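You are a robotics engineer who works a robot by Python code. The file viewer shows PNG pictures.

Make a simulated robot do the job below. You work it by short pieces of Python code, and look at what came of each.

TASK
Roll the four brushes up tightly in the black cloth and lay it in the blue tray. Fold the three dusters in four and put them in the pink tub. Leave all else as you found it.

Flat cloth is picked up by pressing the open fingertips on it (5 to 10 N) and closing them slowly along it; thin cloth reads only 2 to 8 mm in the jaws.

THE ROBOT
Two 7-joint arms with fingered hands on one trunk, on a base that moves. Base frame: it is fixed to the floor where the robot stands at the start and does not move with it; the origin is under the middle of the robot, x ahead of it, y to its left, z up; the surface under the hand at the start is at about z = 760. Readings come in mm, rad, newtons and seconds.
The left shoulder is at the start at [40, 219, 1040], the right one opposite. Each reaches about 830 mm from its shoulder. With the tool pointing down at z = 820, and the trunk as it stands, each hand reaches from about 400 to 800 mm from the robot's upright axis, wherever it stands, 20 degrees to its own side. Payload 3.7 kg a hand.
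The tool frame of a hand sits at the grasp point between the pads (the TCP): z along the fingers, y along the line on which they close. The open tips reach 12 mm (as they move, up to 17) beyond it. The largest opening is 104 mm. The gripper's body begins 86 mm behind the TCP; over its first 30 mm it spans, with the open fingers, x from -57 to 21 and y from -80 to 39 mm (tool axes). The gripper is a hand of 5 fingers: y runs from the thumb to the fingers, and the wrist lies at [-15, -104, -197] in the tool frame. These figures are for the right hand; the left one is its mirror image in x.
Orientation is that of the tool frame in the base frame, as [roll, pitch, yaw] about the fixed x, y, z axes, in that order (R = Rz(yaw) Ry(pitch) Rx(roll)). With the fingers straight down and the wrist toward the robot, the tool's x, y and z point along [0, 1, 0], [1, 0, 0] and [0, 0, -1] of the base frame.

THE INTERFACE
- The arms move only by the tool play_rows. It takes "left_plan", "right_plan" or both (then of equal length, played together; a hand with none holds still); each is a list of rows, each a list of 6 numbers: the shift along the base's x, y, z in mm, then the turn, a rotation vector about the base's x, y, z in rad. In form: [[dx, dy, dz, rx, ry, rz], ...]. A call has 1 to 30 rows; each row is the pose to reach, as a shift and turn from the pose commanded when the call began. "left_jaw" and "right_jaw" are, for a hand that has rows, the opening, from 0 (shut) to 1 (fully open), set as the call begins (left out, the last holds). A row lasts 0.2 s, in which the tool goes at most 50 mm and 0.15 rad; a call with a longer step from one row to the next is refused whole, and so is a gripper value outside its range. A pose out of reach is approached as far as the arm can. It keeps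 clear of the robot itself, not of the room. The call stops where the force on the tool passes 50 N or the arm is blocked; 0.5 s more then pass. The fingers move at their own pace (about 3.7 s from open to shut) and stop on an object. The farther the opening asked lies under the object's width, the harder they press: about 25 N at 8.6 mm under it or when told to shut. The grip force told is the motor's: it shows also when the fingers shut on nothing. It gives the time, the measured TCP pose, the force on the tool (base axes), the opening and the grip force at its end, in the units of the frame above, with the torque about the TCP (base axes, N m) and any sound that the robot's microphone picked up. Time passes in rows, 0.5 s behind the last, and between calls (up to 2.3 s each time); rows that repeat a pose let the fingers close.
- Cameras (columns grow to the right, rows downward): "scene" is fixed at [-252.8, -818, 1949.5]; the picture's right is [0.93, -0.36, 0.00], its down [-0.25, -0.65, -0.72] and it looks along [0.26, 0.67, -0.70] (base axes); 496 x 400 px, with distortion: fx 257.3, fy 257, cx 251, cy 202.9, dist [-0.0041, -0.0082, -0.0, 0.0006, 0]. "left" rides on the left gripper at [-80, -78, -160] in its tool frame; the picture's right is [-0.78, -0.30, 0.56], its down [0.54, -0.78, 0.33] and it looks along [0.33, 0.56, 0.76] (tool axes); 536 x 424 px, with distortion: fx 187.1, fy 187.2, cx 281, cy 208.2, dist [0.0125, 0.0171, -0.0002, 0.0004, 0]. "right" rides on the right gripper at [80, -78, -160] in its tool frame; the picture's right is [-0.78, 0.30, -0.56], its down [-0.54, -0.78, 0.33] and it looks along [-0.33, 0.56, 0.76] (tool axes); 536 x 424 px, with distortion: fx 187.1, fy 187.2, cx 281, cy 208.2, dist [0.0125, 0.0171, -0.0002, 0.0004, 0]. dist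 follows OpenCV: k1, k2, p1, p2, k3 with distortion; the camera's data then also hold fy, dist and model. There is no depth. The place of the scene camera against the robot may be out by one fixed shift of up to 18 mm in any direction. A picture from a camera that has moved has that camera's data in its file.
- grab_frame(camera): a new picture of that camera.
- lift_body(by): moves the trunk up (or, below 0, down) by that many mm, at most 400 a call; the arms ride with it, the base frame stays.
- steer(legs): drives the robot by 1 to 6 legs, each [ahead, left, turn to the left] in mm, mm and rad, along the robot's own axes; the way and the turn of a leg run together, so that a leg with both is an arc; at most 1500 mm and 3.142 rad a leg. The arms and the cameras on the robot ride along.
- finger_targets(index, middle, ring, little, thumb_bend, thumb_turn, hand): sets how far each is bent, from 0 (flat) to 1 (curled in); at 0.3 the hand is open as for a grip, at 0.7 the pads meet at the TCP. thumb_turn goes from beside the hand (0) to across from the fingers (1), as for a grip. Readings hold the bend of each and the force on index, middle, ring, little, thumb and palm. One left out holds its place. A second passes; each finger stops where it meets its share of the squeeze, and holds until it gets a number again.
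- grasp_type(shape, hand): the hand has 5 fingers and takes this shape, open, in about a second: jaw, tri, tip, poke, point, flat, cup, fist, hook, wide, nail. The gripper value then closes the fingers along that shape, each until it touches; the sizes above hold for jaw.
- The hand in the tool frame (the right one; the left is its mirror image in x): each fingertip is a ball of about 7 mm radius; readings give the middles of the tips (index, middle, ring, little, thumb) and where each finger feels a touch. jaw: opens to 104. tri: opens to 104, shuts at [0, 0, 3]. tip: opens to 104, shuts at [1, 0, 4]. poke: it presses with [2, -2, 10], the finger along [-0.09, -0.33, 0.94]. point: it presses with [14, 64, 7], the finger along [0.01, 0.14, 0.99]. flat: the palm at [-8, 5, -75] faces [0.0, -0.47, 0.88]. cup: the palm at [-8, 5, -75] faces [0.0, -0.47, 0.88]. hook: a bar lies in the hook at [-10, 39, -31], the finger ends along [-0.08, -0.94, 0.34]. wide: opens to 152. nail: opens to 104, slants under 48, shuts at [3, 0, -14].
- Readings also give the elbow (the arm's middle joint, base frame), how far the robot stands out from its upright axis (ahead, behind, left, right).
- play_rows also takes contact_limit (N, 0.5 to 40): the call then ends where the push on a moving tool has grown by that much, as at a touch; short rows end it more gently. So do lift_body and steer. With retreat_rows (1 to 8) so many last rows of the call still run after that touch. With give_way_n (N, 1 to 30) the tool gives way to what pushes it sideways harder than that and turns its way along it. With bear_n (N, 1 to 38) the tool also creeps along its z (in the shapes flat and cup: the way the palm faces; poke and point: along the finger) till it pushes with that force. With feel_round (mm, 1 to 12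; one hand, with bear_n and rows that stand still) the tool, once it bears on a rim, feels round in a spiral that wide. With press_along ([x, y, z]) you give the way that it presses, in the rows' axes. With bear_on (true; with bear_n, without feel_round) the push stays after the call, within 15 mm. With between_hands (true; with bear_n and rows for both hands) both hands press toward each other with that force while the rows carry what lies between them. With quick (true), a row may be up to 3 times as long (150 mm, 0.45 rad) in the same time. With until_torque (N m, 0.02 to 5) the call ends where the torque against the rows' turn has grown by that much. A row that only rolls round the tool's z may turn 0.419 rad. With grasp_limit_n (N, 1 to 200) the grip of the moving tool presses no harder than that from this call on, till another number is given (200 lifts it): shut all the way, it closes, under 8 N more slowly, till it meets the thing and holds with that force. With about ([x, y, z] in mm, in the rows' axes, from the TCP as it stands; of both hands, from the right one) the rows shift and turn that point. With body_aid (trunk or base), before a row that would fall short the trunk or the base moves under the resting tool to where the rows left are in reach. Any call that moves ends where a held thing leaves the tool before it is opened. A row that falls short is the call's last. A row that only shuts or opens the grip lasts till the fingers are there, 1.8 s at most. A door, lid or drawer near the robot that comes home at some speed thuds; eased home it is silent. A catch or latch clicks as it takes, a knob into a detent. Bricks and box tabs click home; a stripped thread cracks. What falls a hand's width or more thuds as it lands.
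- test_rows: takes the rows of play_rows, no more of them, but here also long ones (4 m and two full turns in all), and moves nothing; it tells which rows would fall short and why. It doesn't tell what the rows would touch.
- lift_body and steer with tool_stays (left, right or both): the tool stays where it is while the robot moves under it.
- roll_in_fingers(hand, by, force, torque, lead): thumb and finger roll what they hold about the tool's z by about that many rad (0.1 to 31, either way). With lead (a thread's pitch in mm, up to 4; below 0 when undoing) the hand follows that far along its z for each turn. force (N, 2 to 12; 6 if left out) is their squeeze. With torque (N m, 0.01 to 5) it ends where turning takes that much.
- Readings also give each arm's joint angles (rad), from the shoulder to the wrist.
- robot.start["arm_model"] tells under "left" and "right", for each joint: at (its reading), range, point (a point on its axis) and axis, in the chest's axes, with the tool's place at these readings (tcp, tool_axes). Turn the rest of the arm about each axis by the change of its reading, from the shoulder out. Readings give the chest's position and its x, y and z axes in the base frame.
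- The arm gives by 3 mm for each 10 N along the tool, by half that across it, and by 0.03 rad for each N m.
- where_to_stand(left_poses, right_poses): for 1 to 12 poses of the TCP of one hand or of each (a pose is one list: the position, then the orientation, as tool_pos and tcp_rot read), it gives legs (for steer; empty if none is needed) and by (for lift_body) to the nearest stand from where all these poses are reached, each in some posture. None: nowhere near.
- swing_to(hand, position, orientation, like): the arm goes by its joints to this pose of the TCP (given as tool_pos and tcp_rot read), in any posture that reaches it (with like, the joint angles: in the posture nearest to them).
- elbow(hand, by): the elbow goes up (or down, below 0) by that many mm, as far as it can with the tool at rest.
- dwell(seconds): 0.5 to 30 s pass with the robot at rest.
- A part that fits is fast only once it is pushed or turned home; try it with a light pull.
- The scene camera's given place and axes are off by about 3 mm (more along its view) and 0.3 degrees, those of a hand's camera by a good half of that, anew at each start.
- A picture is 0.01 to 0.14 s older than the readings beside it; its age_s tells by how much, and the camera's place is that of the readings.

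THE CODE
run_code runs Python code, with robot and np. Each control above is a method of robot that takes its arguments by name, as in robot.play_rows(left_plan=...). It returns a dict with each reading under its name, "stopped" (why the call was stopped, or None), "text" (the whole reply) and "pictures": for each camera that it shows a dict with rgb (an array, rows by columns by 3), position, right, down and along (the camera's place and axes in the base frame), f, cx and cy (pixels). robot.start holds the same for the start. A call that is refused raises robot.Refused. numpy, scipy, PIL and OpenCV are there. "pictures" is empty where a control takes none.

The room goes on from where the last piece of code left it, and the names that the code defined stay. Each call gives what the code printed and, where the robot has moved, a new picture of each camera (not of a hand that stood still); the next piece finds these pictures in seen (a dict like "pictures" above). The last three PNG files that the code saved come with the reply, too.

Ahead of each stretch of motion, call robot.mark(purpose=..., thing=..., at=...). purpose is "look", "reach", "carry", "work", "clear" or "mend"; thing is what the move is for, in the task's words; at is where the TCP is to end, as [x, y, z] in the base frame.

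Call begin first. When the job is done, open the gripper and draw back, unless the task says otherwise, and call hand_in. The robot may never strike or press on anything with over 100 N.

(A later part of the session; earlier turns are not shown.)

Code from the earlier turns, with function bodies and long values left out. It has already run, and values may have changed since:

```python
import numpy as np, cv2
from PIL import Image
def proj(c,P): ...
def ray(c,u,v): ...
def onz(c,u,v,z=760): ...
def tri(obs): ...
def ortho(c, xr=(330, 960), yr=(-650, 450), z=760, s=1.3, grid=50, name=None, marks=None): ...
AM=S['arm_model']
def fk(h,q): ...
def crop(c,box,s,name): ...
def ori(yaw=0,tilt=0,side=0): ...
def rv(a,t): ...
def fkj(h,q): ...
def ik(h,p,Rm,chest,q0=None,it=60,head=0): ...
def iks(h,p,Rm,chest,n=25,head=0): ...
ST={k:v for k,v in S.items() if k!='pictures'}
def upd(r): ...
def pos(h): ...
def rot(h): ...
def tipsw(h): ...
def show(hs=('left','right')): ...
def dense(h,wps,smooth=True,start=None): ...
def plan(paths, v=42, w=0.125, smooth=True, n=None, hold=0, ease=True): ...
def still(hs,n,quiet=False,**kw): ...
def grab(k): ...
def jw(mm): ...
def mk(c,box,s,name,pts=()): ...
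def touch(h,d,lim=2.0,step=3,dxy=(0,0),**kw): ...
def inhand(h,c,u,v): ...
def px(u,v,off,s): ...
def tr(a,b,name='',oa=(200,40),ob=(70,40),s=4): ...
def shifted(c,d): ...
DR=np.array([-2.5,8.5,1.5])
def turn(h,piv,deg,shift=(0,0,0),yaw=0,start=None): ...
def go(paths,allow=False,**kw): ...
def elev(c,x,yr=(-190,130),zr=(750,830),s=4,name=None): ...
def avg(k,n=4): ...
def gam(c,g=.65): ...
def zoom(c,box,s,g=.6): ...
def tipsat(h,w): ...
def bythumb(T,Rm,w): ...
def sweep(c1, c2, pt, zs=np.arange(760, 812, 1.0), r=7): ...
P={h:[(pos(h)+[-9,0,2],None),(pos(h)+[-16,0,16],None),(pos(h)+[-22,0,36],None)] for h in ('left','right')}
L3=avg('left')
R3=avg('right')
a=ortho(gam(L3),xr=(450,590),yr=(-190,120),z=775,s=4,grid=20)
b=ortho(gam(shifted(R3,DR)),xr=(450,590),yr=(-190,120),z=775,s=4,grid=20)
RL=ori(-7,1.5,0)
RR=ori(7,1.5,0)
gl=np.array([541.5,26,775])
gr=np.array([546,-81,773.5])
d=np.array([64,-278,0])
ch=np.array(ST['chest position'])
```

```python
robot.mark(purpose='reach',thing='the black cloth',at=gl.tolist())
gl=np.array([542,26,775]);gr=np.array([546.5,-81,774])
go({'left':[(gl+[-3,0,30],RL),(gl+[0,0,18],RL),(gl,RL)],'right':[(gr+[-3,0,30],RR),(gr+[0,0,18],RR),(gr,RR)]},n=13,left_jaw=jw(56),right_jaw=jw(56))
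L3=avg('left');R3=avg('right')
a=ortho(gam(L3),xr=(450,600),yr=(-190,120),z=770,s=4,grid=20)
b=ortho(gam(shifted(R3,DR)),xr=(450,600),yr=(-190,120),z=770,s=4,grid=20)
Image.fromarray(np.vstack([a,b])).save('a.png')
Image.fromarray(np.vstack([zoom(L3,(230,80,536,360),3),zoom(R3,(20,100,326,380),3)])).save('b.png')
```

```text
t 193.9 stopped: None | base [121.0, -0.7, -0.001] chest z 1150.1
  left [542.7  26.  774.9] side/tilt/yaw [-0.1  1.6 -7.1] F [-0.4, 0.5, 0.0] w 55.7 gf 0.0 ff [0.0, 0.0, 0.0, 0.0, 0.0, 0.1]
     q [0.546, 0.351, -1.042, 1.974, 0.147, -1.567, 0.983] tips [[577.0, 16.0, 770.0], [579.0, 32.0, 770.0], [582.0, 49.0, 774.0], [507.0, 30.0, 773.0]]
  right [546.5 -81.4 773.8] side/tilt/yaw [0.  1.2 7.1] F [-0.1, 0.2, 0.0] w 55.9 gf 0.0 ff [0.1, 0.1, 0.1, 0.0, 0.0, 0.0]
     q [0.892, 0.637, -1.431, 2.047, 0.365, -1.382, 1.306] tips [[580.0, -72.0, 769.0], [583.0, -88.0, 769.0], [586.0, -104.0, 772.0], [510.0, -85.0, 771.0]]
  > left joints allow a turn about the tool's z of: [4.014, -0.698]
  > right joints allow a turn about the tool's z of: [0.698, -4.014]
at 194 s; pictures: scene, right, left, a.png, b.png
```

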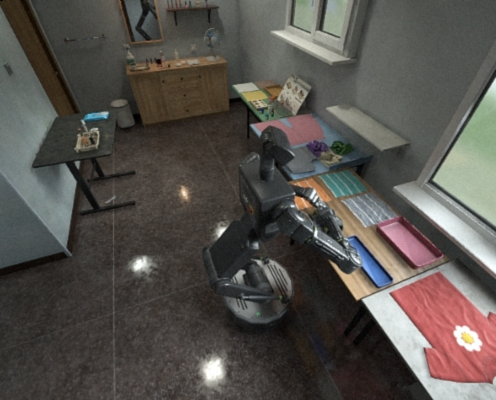

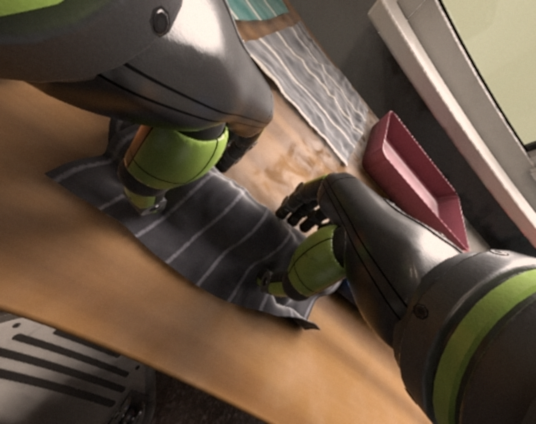

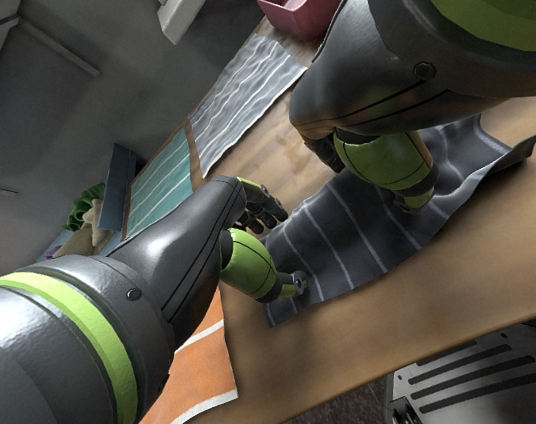

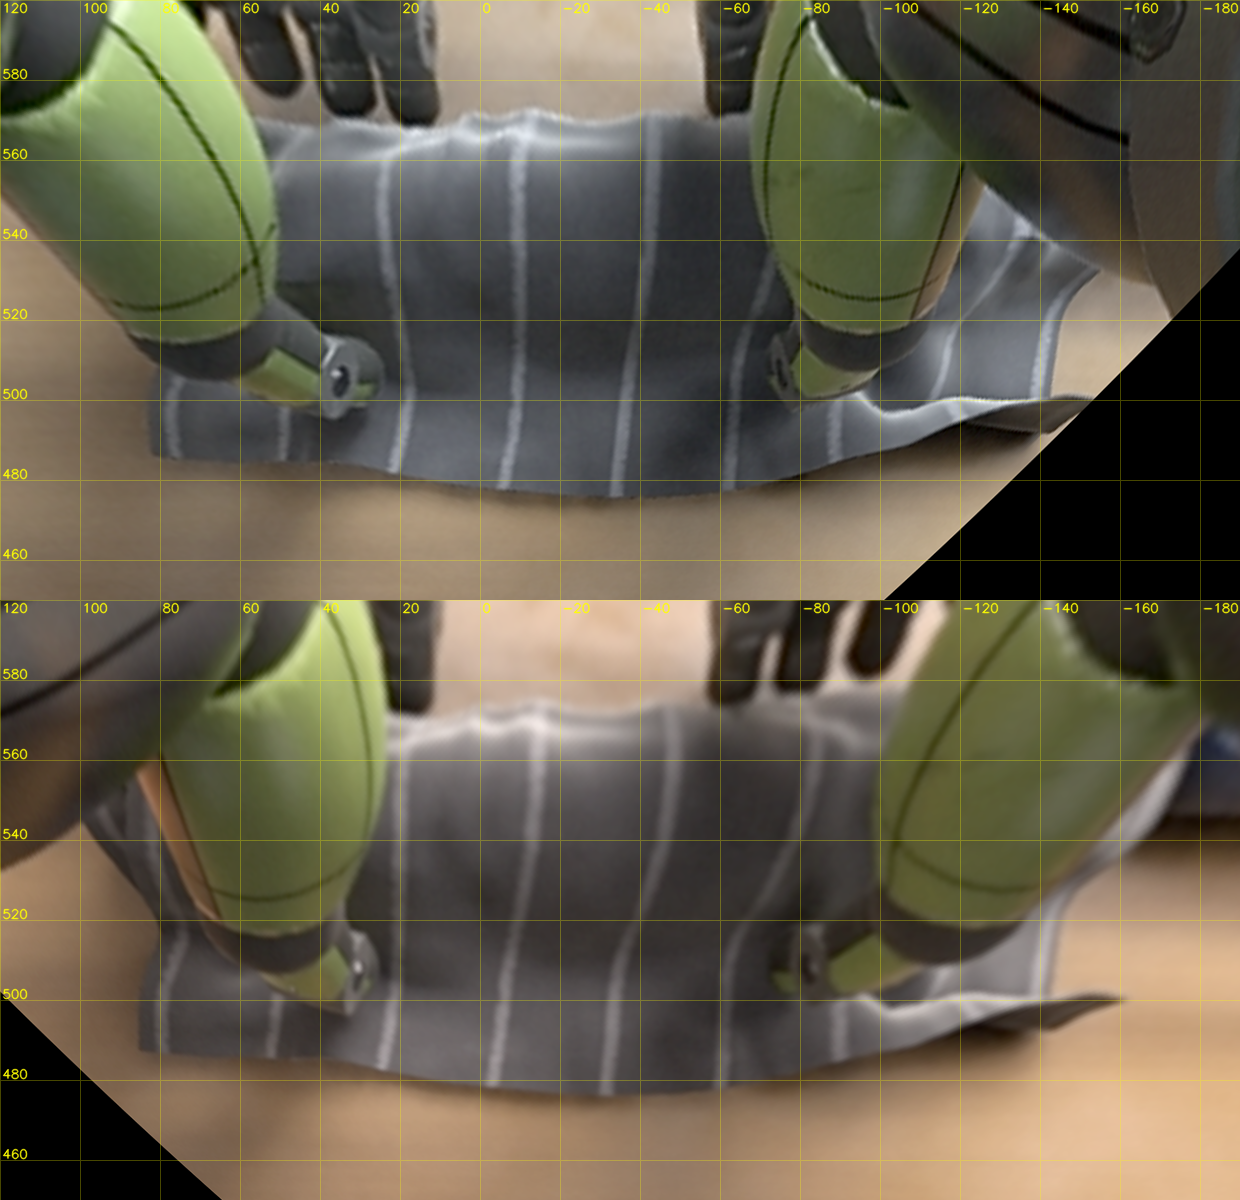

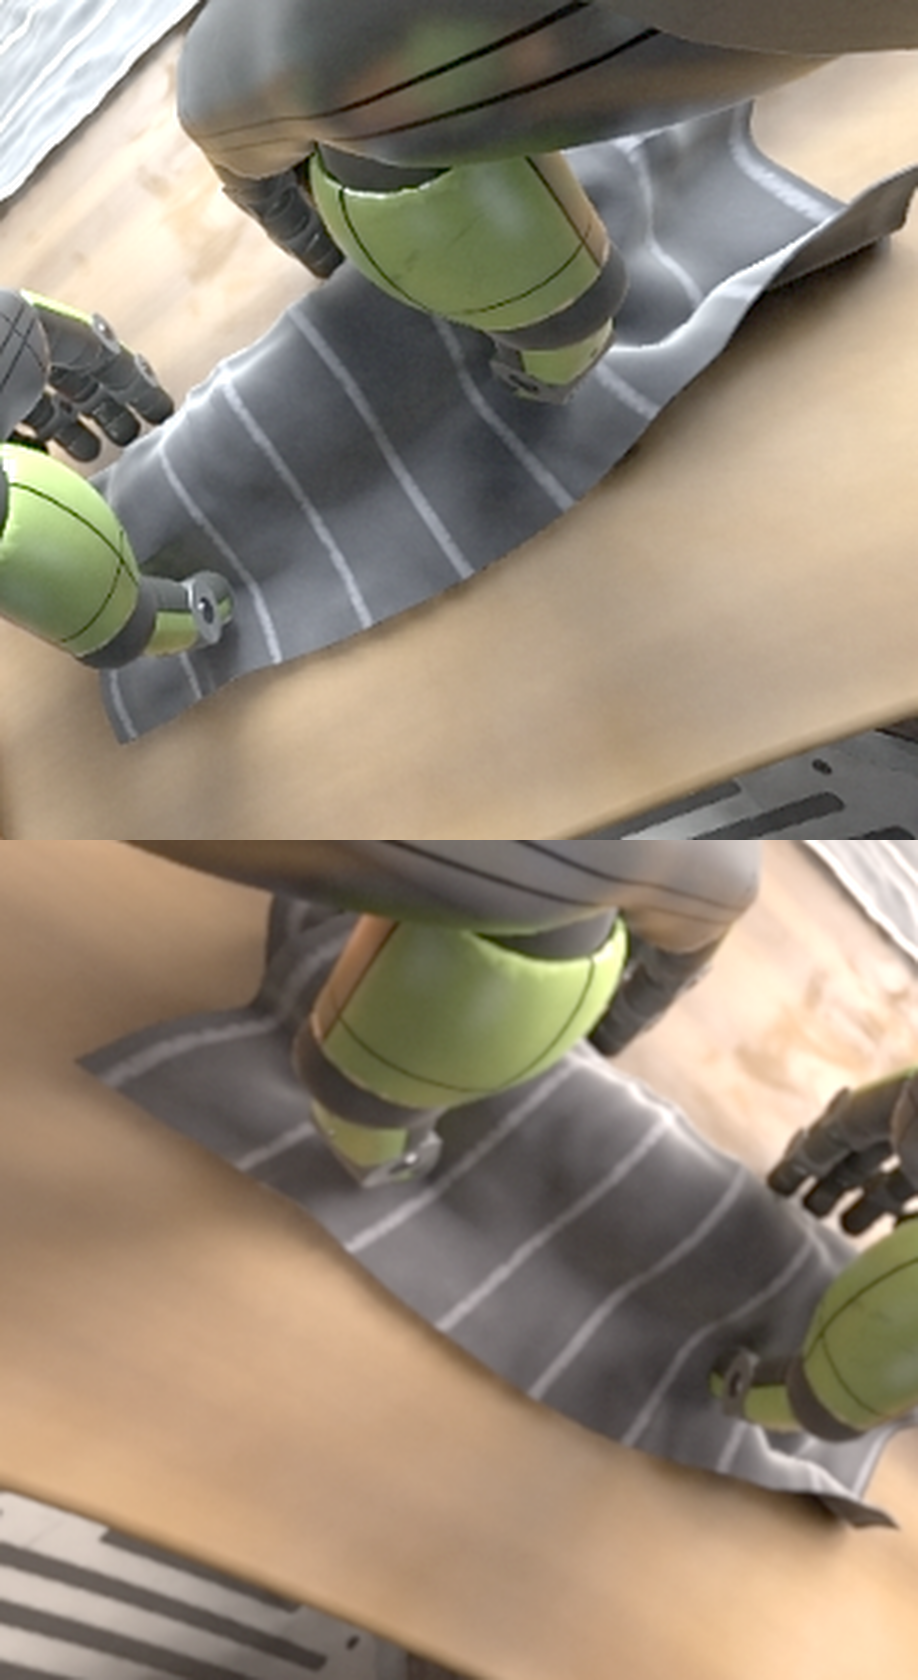

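```python
go({'left':[(pos('left')+[0,0,-3],ori(-7,0.6,0))],'right':[(pos('right')+[0,0,-3],ori(7,0.6,0))]},n=3,bear_n=2,quiet=True)
show()
still(('left','right'),10,left_jaw=jw(22),right_jaw=jw(22),grasp_limit_n=9)
L3=avg('left');R3=avg('right')
a=ortho(gam(L3),xr=(450,600),yr=(-190,120),z=775,s=4,grid=20)
b=ortho(gam(shifted(R3,DR)),xr=(450,600),yr=(-190,120),z=775,s=4,grid=20)
Image.fromarray(np.vstack([a,b])).save('a.png')
Image.fromarray(np.vstack([zoom(L3,(230,80,536,360),3),zoom(R3,(20,100,326,380),3)])).save('b.png')
```

```text
t 195.0 stopped: None | base [121.0, -0.7, -0.001] chest z 1150.2
  left [542.9  26.1 770.6] side/tilt/yaw [ 0.2  0.4 -7.1] F [-0.3, 0.2, 2.6] w 55.7 gf 0.1 ff [0.4, 1.8, 0.1, 0.0, 0.0, 0.0]
     q [0.534, 0.354, -1.056, 1.97, 0.113, -1.546, 0.99] tips [[577.0, 16.0, 767.0], [579.0, 32.0, 767.0], [582.0, 49.0, 771.0], [507.0, 31.0, 768.0]]
  right [546.9 -81.1 769.5] side/tilt/yaw [-0.2  0.6  6.6] F [-0.3, 0.1, 2.2] w 55.9 gf 0.1 ff [1.4, 0.8, 0.0, 0.0, 0.0, 0.0]
     q [0.881, 0.632, -1.435, 2.039, 0.339, -1.382, 1.316] tips [[580.0, -72.0, 765.0], [583.0, -88.0, 765.0], [586.0, -104.0, 768.0], [511.0, -84.0, 766.0]]
  > left joints allow a turn about the tool's z of: [4.014, -0.698]
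  > right joints allow a turn about the tool's z of: [0.698, -4.014]
t 198.1 stopped: None | base [121.1, -0.7, -0.001] chest z 1150.1
  left [543.2  26.3 770.6] side/tilt/yaw [ 0.2  0.5 -7.1] F [0.8, 0.8, 2.8] w 16.7 gf 0.5 ff [1.0, 0.3, 0.0, 0.0, 0.2, 0.0]
     q [0.534, 0.354, -1.054, 1.97, 0.117, -1.548, 0.99] tips [[558.0, 19.0, 766.0], [559.0, 36.0, 766.0], [557.0, 52.0, 770.0], [528.0, 28.0, 767.0]]
  right [546.9 -80.9 769.4] side/tilt/yaw [-0.1  0.7  6.6] F [0.5, 0.1, 2.4] w 18.6 gf 0.9 ff [2.1, 0.1, 0.0, 0.0, 0.0, 0.1]
     q [0.881, 0.632, -1.435, 2.039, 0.34, -1.381, 1.316] tips [[561.0, -73.0, 765.0], [563.0, -91.0, 765.0], [561.0, -108.0, 769.0], [527.0, -82.0, 766.0]]
  > left joints allow a turn about the tool's z of: [4.014, -0.698]
  > right joints allow a turn about the tool's z of: [0.698, -4.014]
at 198 s; pictures: scene, right, left, a.png, b.png
```

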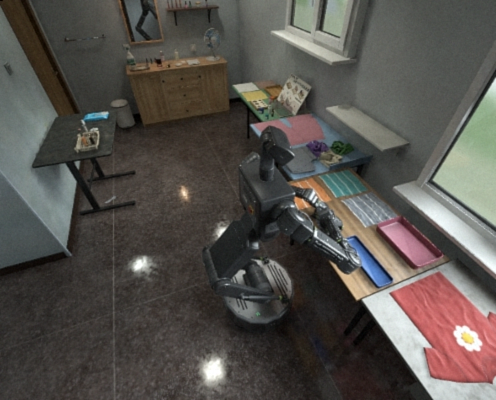

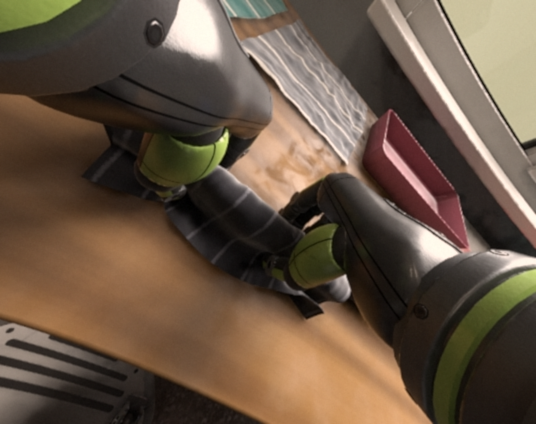

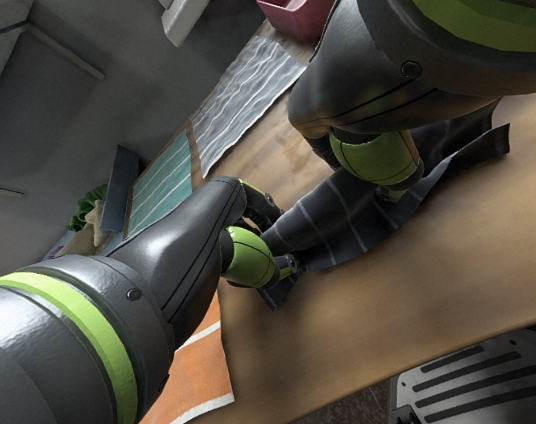

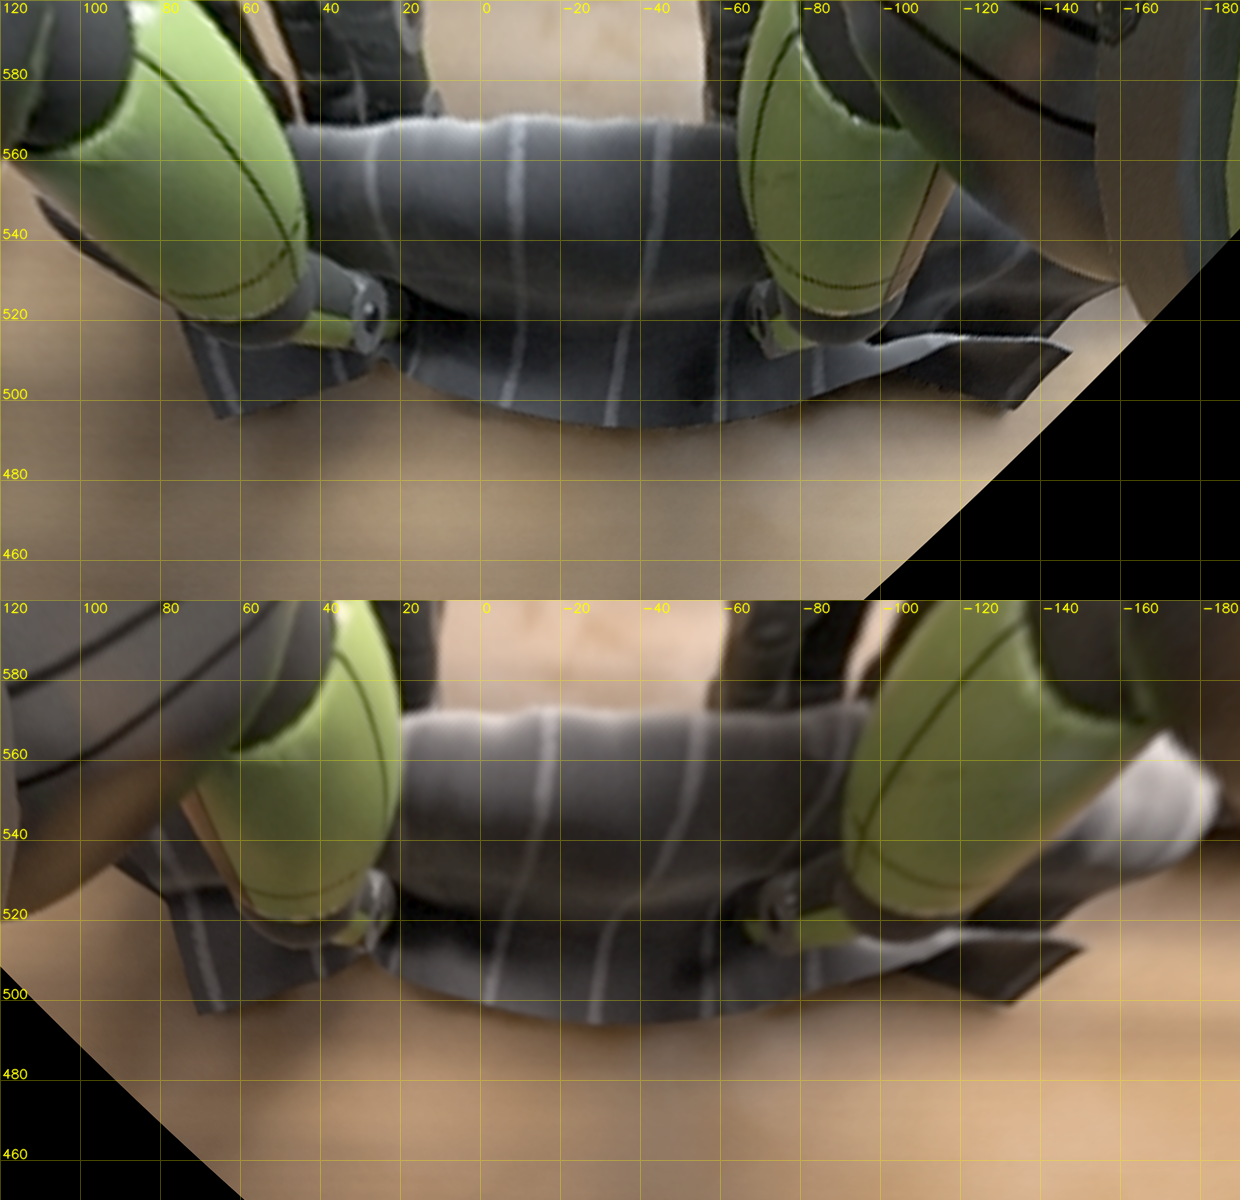

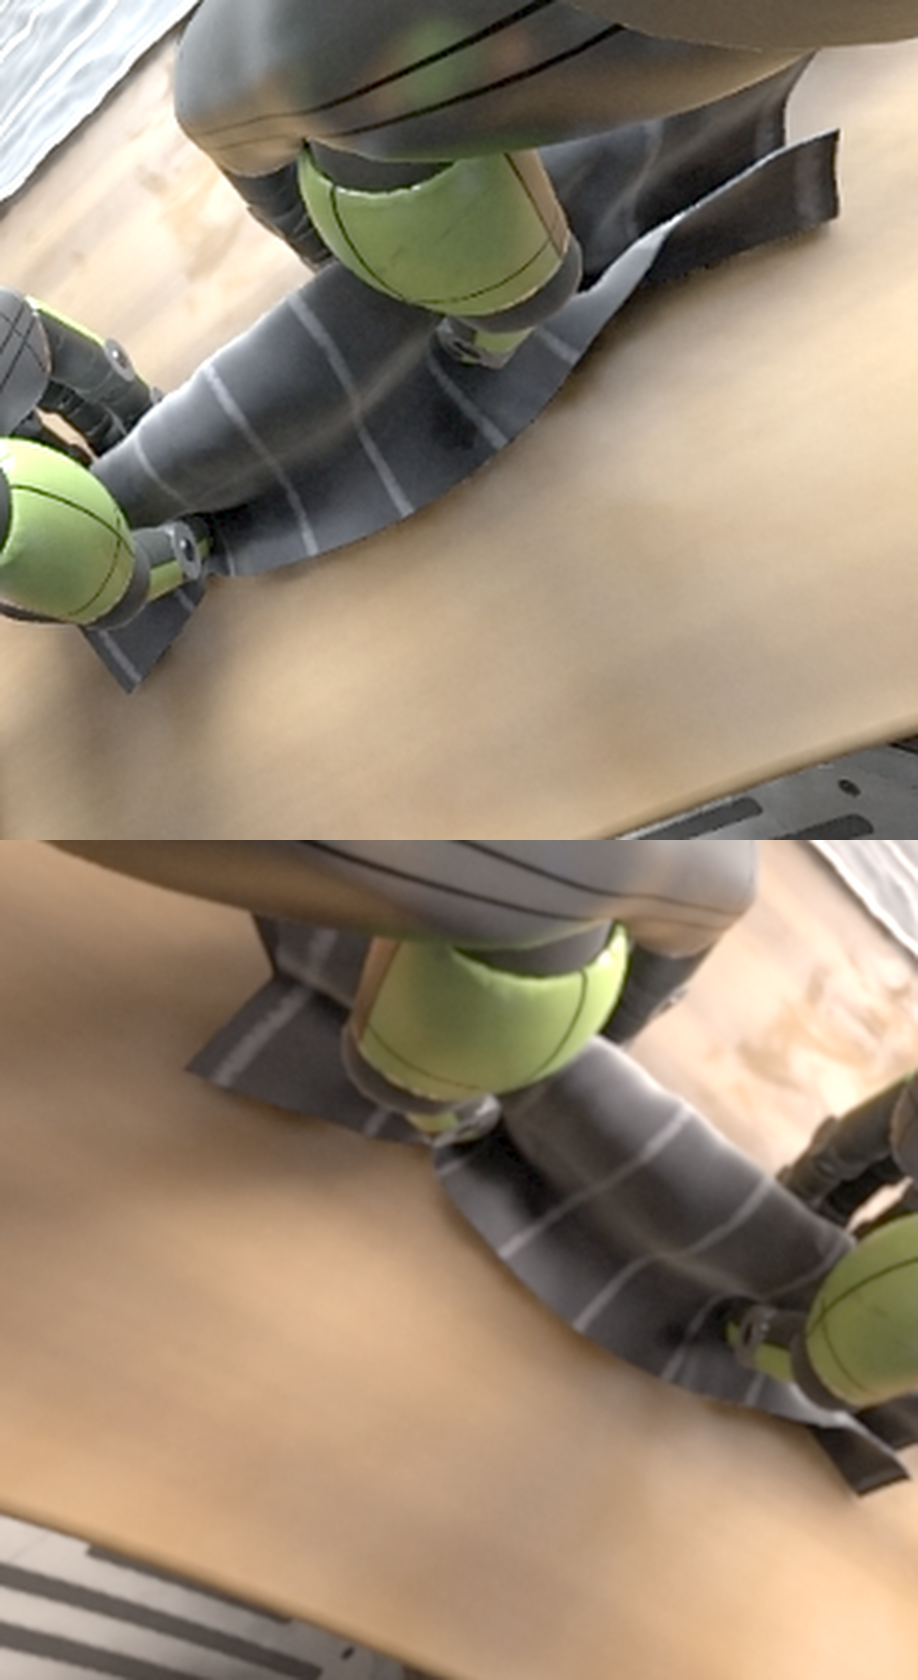

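```python
robot.mark(purpose='carry',thing='the roll',at=[608,-324,772])
P={'left':[(pos('left')+[2,0,16],ori(-7,-1,0)),(pos('left')+[25,-12,62],ori(-7,-10,0))],'right':[(pos('right')+[2,0,16],ori(7,-1,0)),(pos('right')+[25,-12,62],ori(7,-10,0))]}
go(P,n=9)
L3=avg('left');R3=avg('right');S3=avg('scene')
Image.fromarray(np.vstack([zoom(L3,(230,80,536,360),3),zoom(R3,(20,100,326,380),3)])).save('b.png')
Image.fromarray(zoom(S3,(290,180,400,290),8)).save('a.png')
```

```text
t 200.3 stopped: None | base [121.1, -0.7, -0.001] chest z 1150.1
  left [567.7  14.2 831. ] side/tilt/yaw [-0.3 -9.8 -6.6] F [-0.2, 0.5, 0.0] w 15.4 gf 0.6 ff [0.1, 0.1, 0.1, 0.0, 0.0, 0.1]
     q [0.588, 0.326, -1.045, 2.056, 0.003, -1.585, 0.998] tips [[583.0, 6.0, 829.0], [584.0, 23.0, 829.0], [580.0, 42.0, 832.0], [553.0, 16.0, 825.0]]
  right [572.1 -93.2 830.4] side/tilt/yaw [-0.1 -9.8  7.4] F [-0.6, 0.0, -0.7] w 18.2 gf 0.5 ff [0.0, 0.0, 0.0, 0.0, 0.0, 0.0]
     q [0.922, 0.705, -1.381, 2.162, 0.244, -1.395, 1.311] tips [[586.0, -86.0, 829.0], [589.0, -103.0, 829.0], [586.0, -120.0, 831.0], [552.0, -95.0, 824.0]]
  > left joints allow a turn about the tool's z of: [4.363, -0.873]
  > right joints allow a turn about the tool's z of: [0.873, -4.189]
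at 201 s; pictures: scene, right, left, b.png, a.png
```

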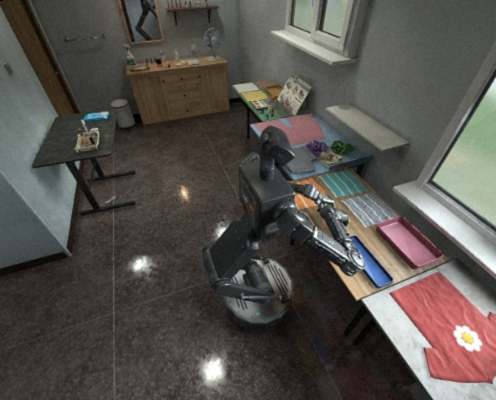

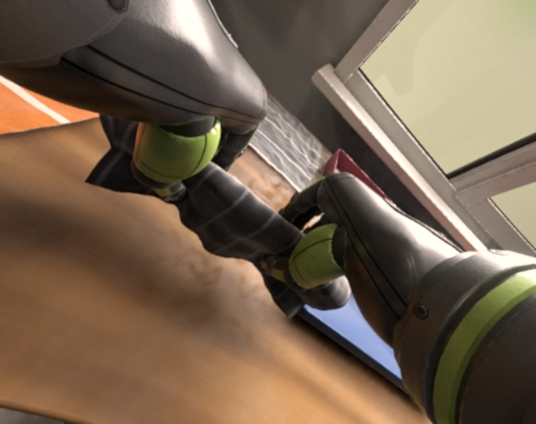

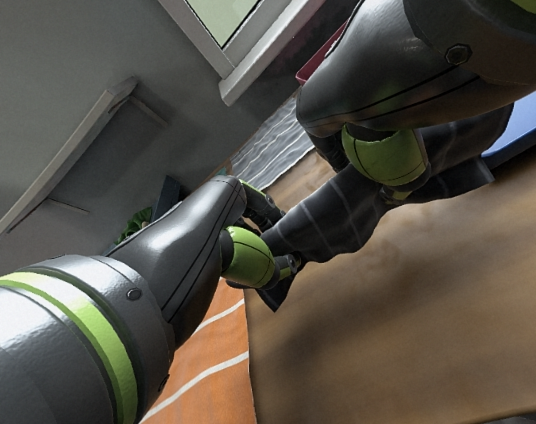

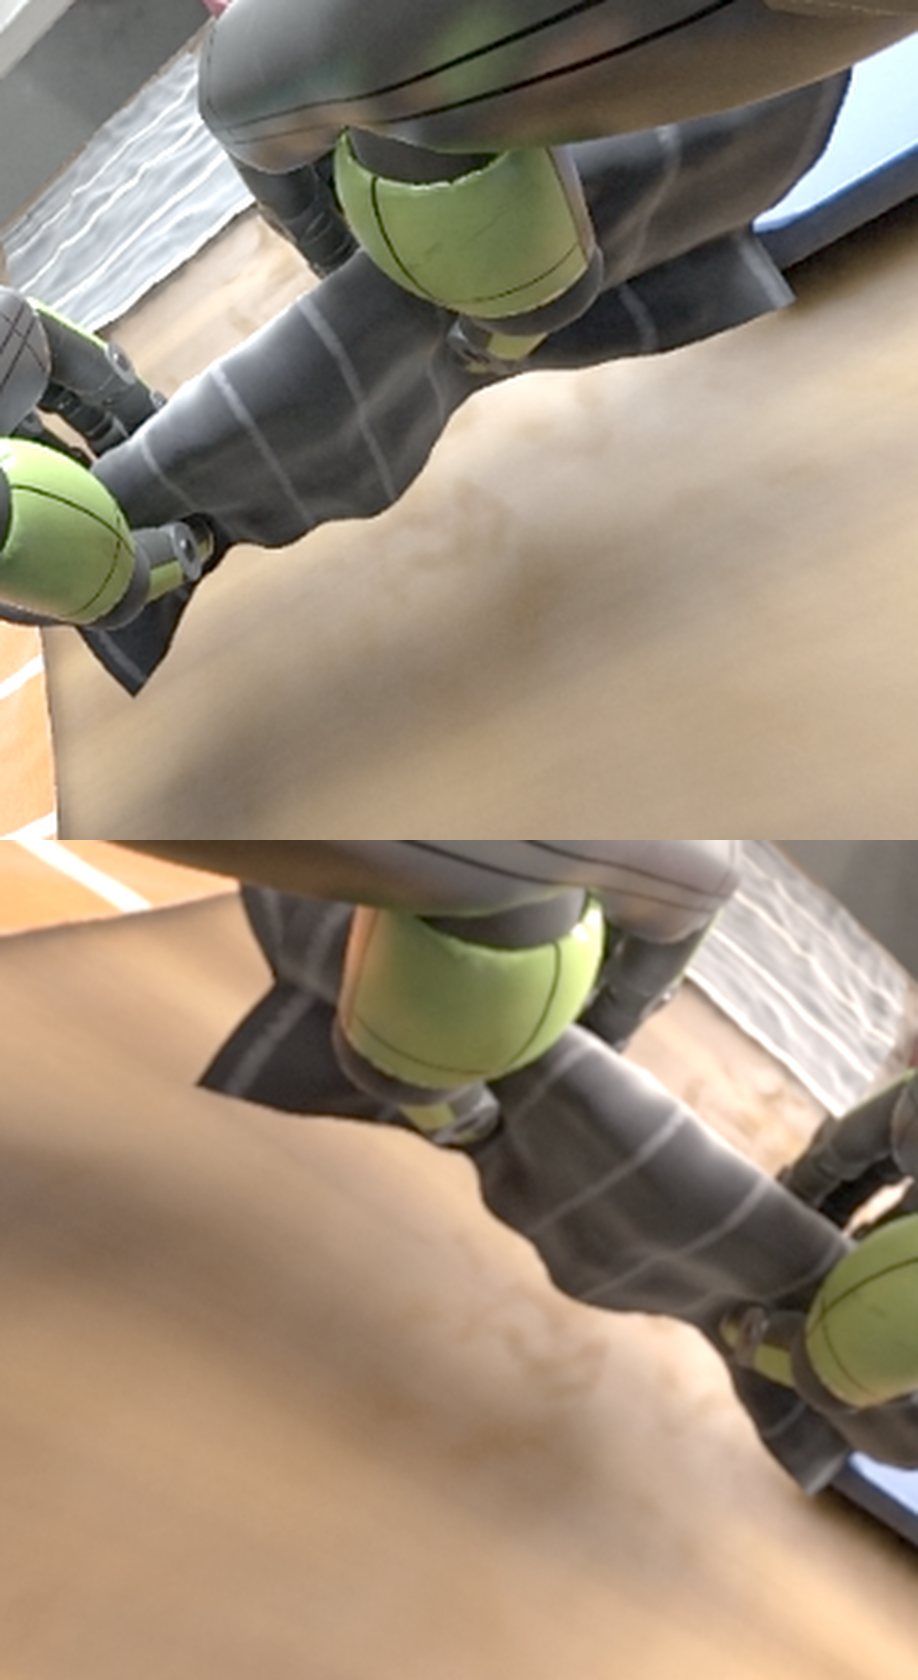

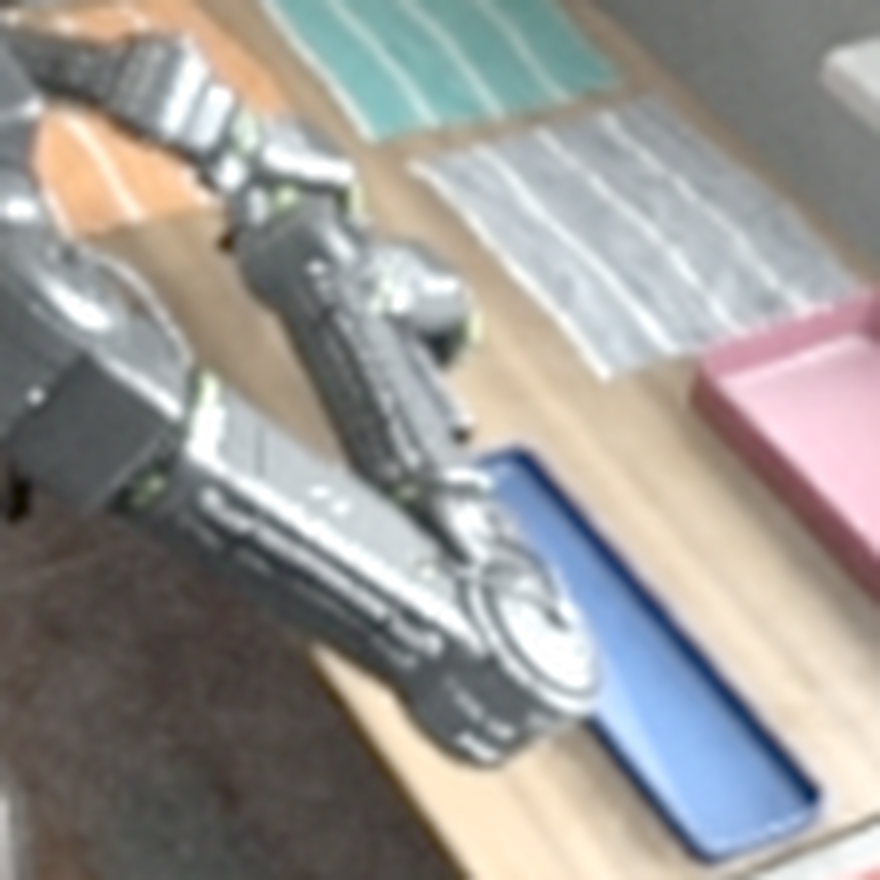

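```python
robot.mark(purpose='carry',thing='the roll',at=[608,-324,772])
r=upd(robot.steer(legs=[[0,-200,0]]));show()
L3=avg('left');R3=avg('right');S3=avg('scene')
Image.fromarray(np.hstack([gam(L3)['rgb'],gam(R3)['rgb']])).resize((1608,636),Image.BICUBIC).save('b.png')
a=ortho(gam(shifted(L3,-DR)),xr=(500,720),yr=(-520,-130),z=785,s=3,grid=20)
b=ortho(gam(R3),xr=(500,720),yr=(-520,-130),z=785,s=3,grid=20)
Image.fromarray(np.vstack([a,b])).save('a.png')
```

```text
t 202.7 stopped: None | base [123.4, -197.2, -0.002] chest z 1150.4
  left [ 567.7 -185.8  830.9] side/tilt/yaw [-0.2 -9.8 -6.8] F [0.3, 0.7, 0.2] w 15.4 gf 0.5 ff [0.1, 0.0, 0.0, 0.1, 0.0, 0.0]
     q [0.588, 0.325, -1.045, 2.056, 0.005, -1.585, 0.998] tips [[583.0, -194.0, 829.0], [584.0, -177.0, 829.0], [580.0, -159.0, 832.0], [553.0, -184.0, 825.0]]
  right [ 571.5 -293.1  830. ] side/tilt/yaw [-0.1 -9.8  7.2] F [-0.6, -0.1, -0.7] w 18.2 gf 0.4 ff [0.1, 0.0, 0.0, 0.0, 0.0, 0.0]
     q [0.922, 0.705, -1.382, 2.162, 0.244, -1.395, 1.311] tips [[585.0, -286.0, 828.0], [588.0, -303.0, 829.0], [585.0, -320.0, 831.0], [552.0, -295.0, 824.0]]
at 203 s; pictures: scene, right, left, b.png, a.png
```

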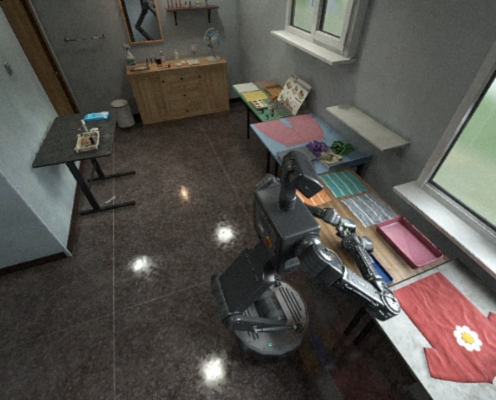

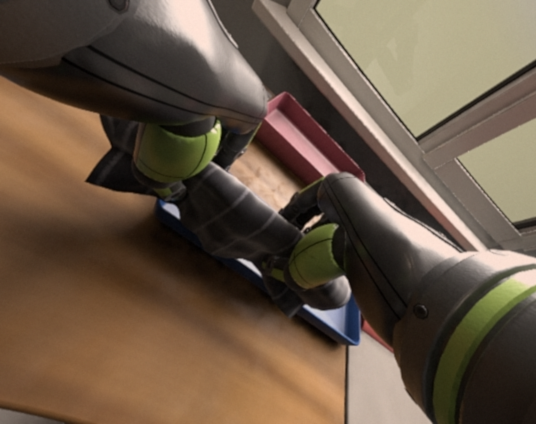

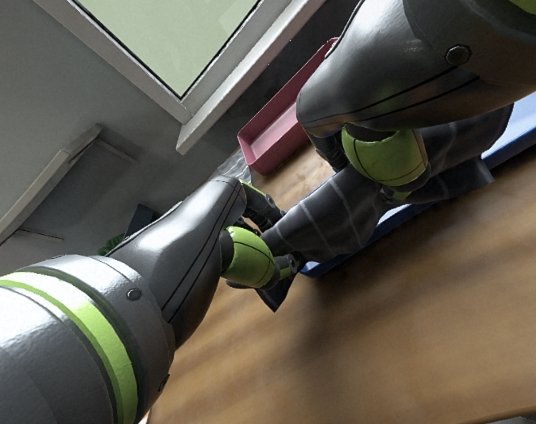

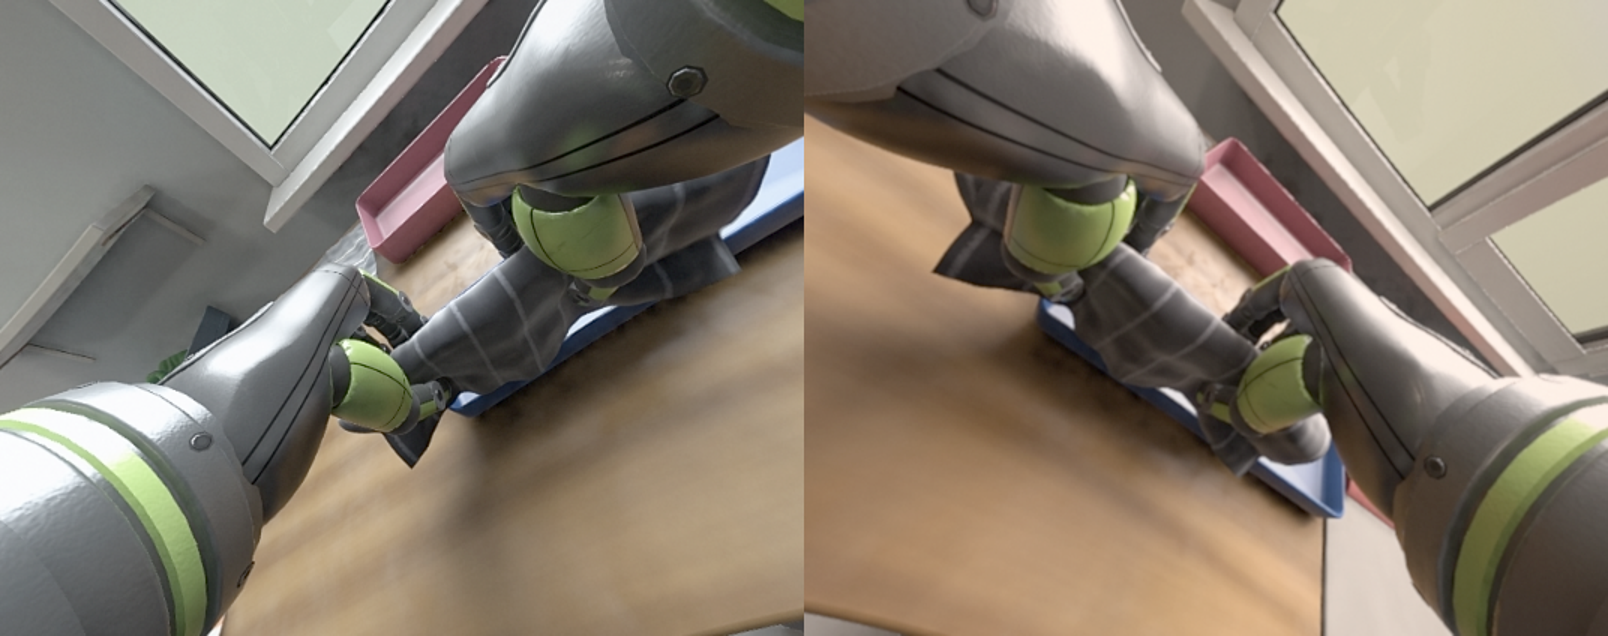

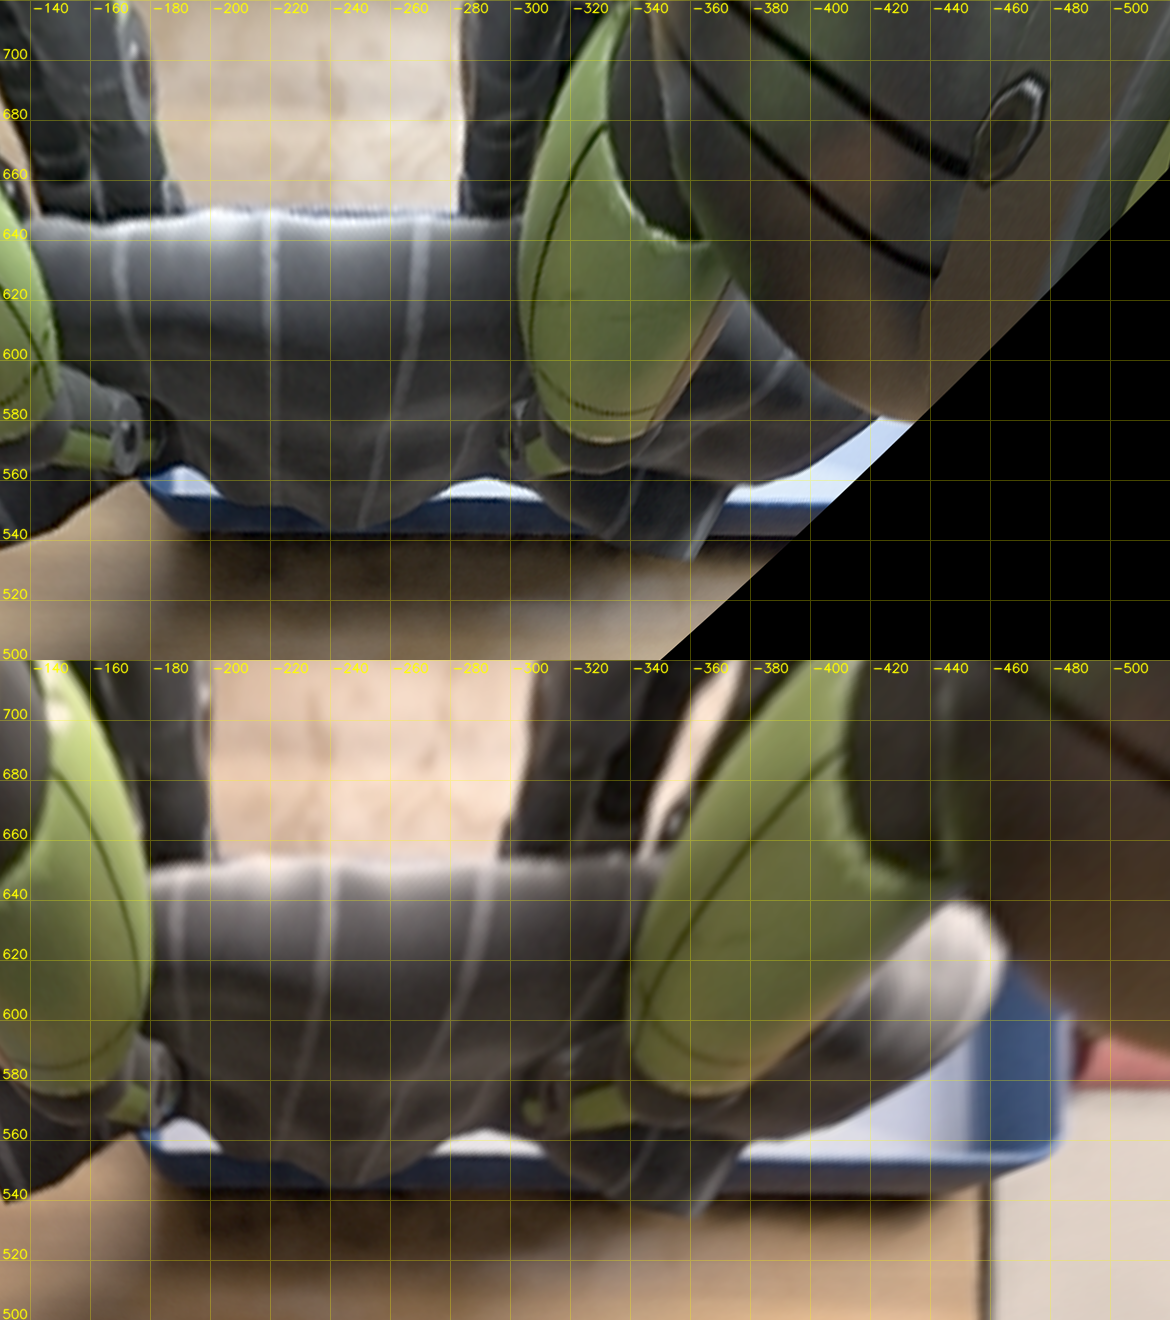

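```python
OFF=pos('left')-pos('right')
def both(ws,yaw=7,off=None):
    off=OFF if off is None else off
    return {'left':[(np.array(p,float)+off,ori(-yaw,t,0)) for p,t in ws],'right':[(np.array(p,float),ori(yaw,t,0)) for p,t in ws]}
P=both([((625,-345,838),-26),((652,-366,830),-37),((654,-366,809),-37)])
go(P,test=True)
go(P,n=11)
L3=avg('left');R3=avg('right');S3=avg('scene')
Image.fromarray(np.vstack([zoom(L3,(230,80,536,360),3),zoom(R3,(20,100,380,380),3)[:,:918]])).save('b.png')
a=ortho(gam(shifted(L3,-DR)),xr=(500,720),yr=(-520,-130),z=765,s=3,grid=20)
b=ortho(gam(R3),xr=(500,720),yr=(-520,-130),z=765,s=3,grid=20)
Image.fromarray(np.vstack([a,b])).save('a.png')
```

```text
6 rows every row is in reach
left fingertips at the last pose, as now bent (base frame): [[664.0, -266.0, 816.0], [666.0, -249.0, 816.0], [661.0, -231.0, 815.0], [657.0, -216.0, 826.0], [639.0, -257.0, 798.0]]
right fingertips at the last pose, as now bent (base frame): [[667.0, -357.0, 815.0], [669.0, -374.0, 815.0], [666.0, -392.0, 814.0], [661.0, -407.0, 826.0], [640.0, -367.0, 795.0]]
t 205.6 stopped: None | base [123.4, -197.3, -0.002] chest z 1150.8
  left [ 650.2 -258.6  809.4] side/tilt/yaw [  0.  -36.9  -6.8] F [-0.1, 0.8, 0.5] w 15.2 gf 0.5 ff [0.0, 0.1, 0.0, 0.0, 0.0, 0.0]
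     q [0.581, 0.166, -1.23, 1.634, -0.614, -1.171, 1.328] tips [[665.0, -266.0, 815.0], [666.0, -249.0, 815.0], [661.0, -231.0, 815.0], [640.0, -257.0, 797.0]]
  right [ 653.9 -365.6  809.4] side/tilt/yaw [ -0.1 -37.2   7.2] F [-0.3, -0.2, -0.8] w 18.2 gf 0.5 ff [0.0, 0.1, 0.1, 0.1, 0.0, 0.0]
     q [0.686, 0.86, -1.34, 1.927, -0.517, -0.922, 1.648] tips [[667.0, -358.0, 815.0], [669.0, -375.0, 815.0], [666.0, -392.0, 815.0], [639.0, -367.0, 794.0]]
  > left joints allow a turn about the tool's z of: [1.92, -0.698]
  > right joints allow a turn about the tool's z of: [2.618, -5.411]
at 206 s; pictures: scene, right, left, b.png, a.png
```

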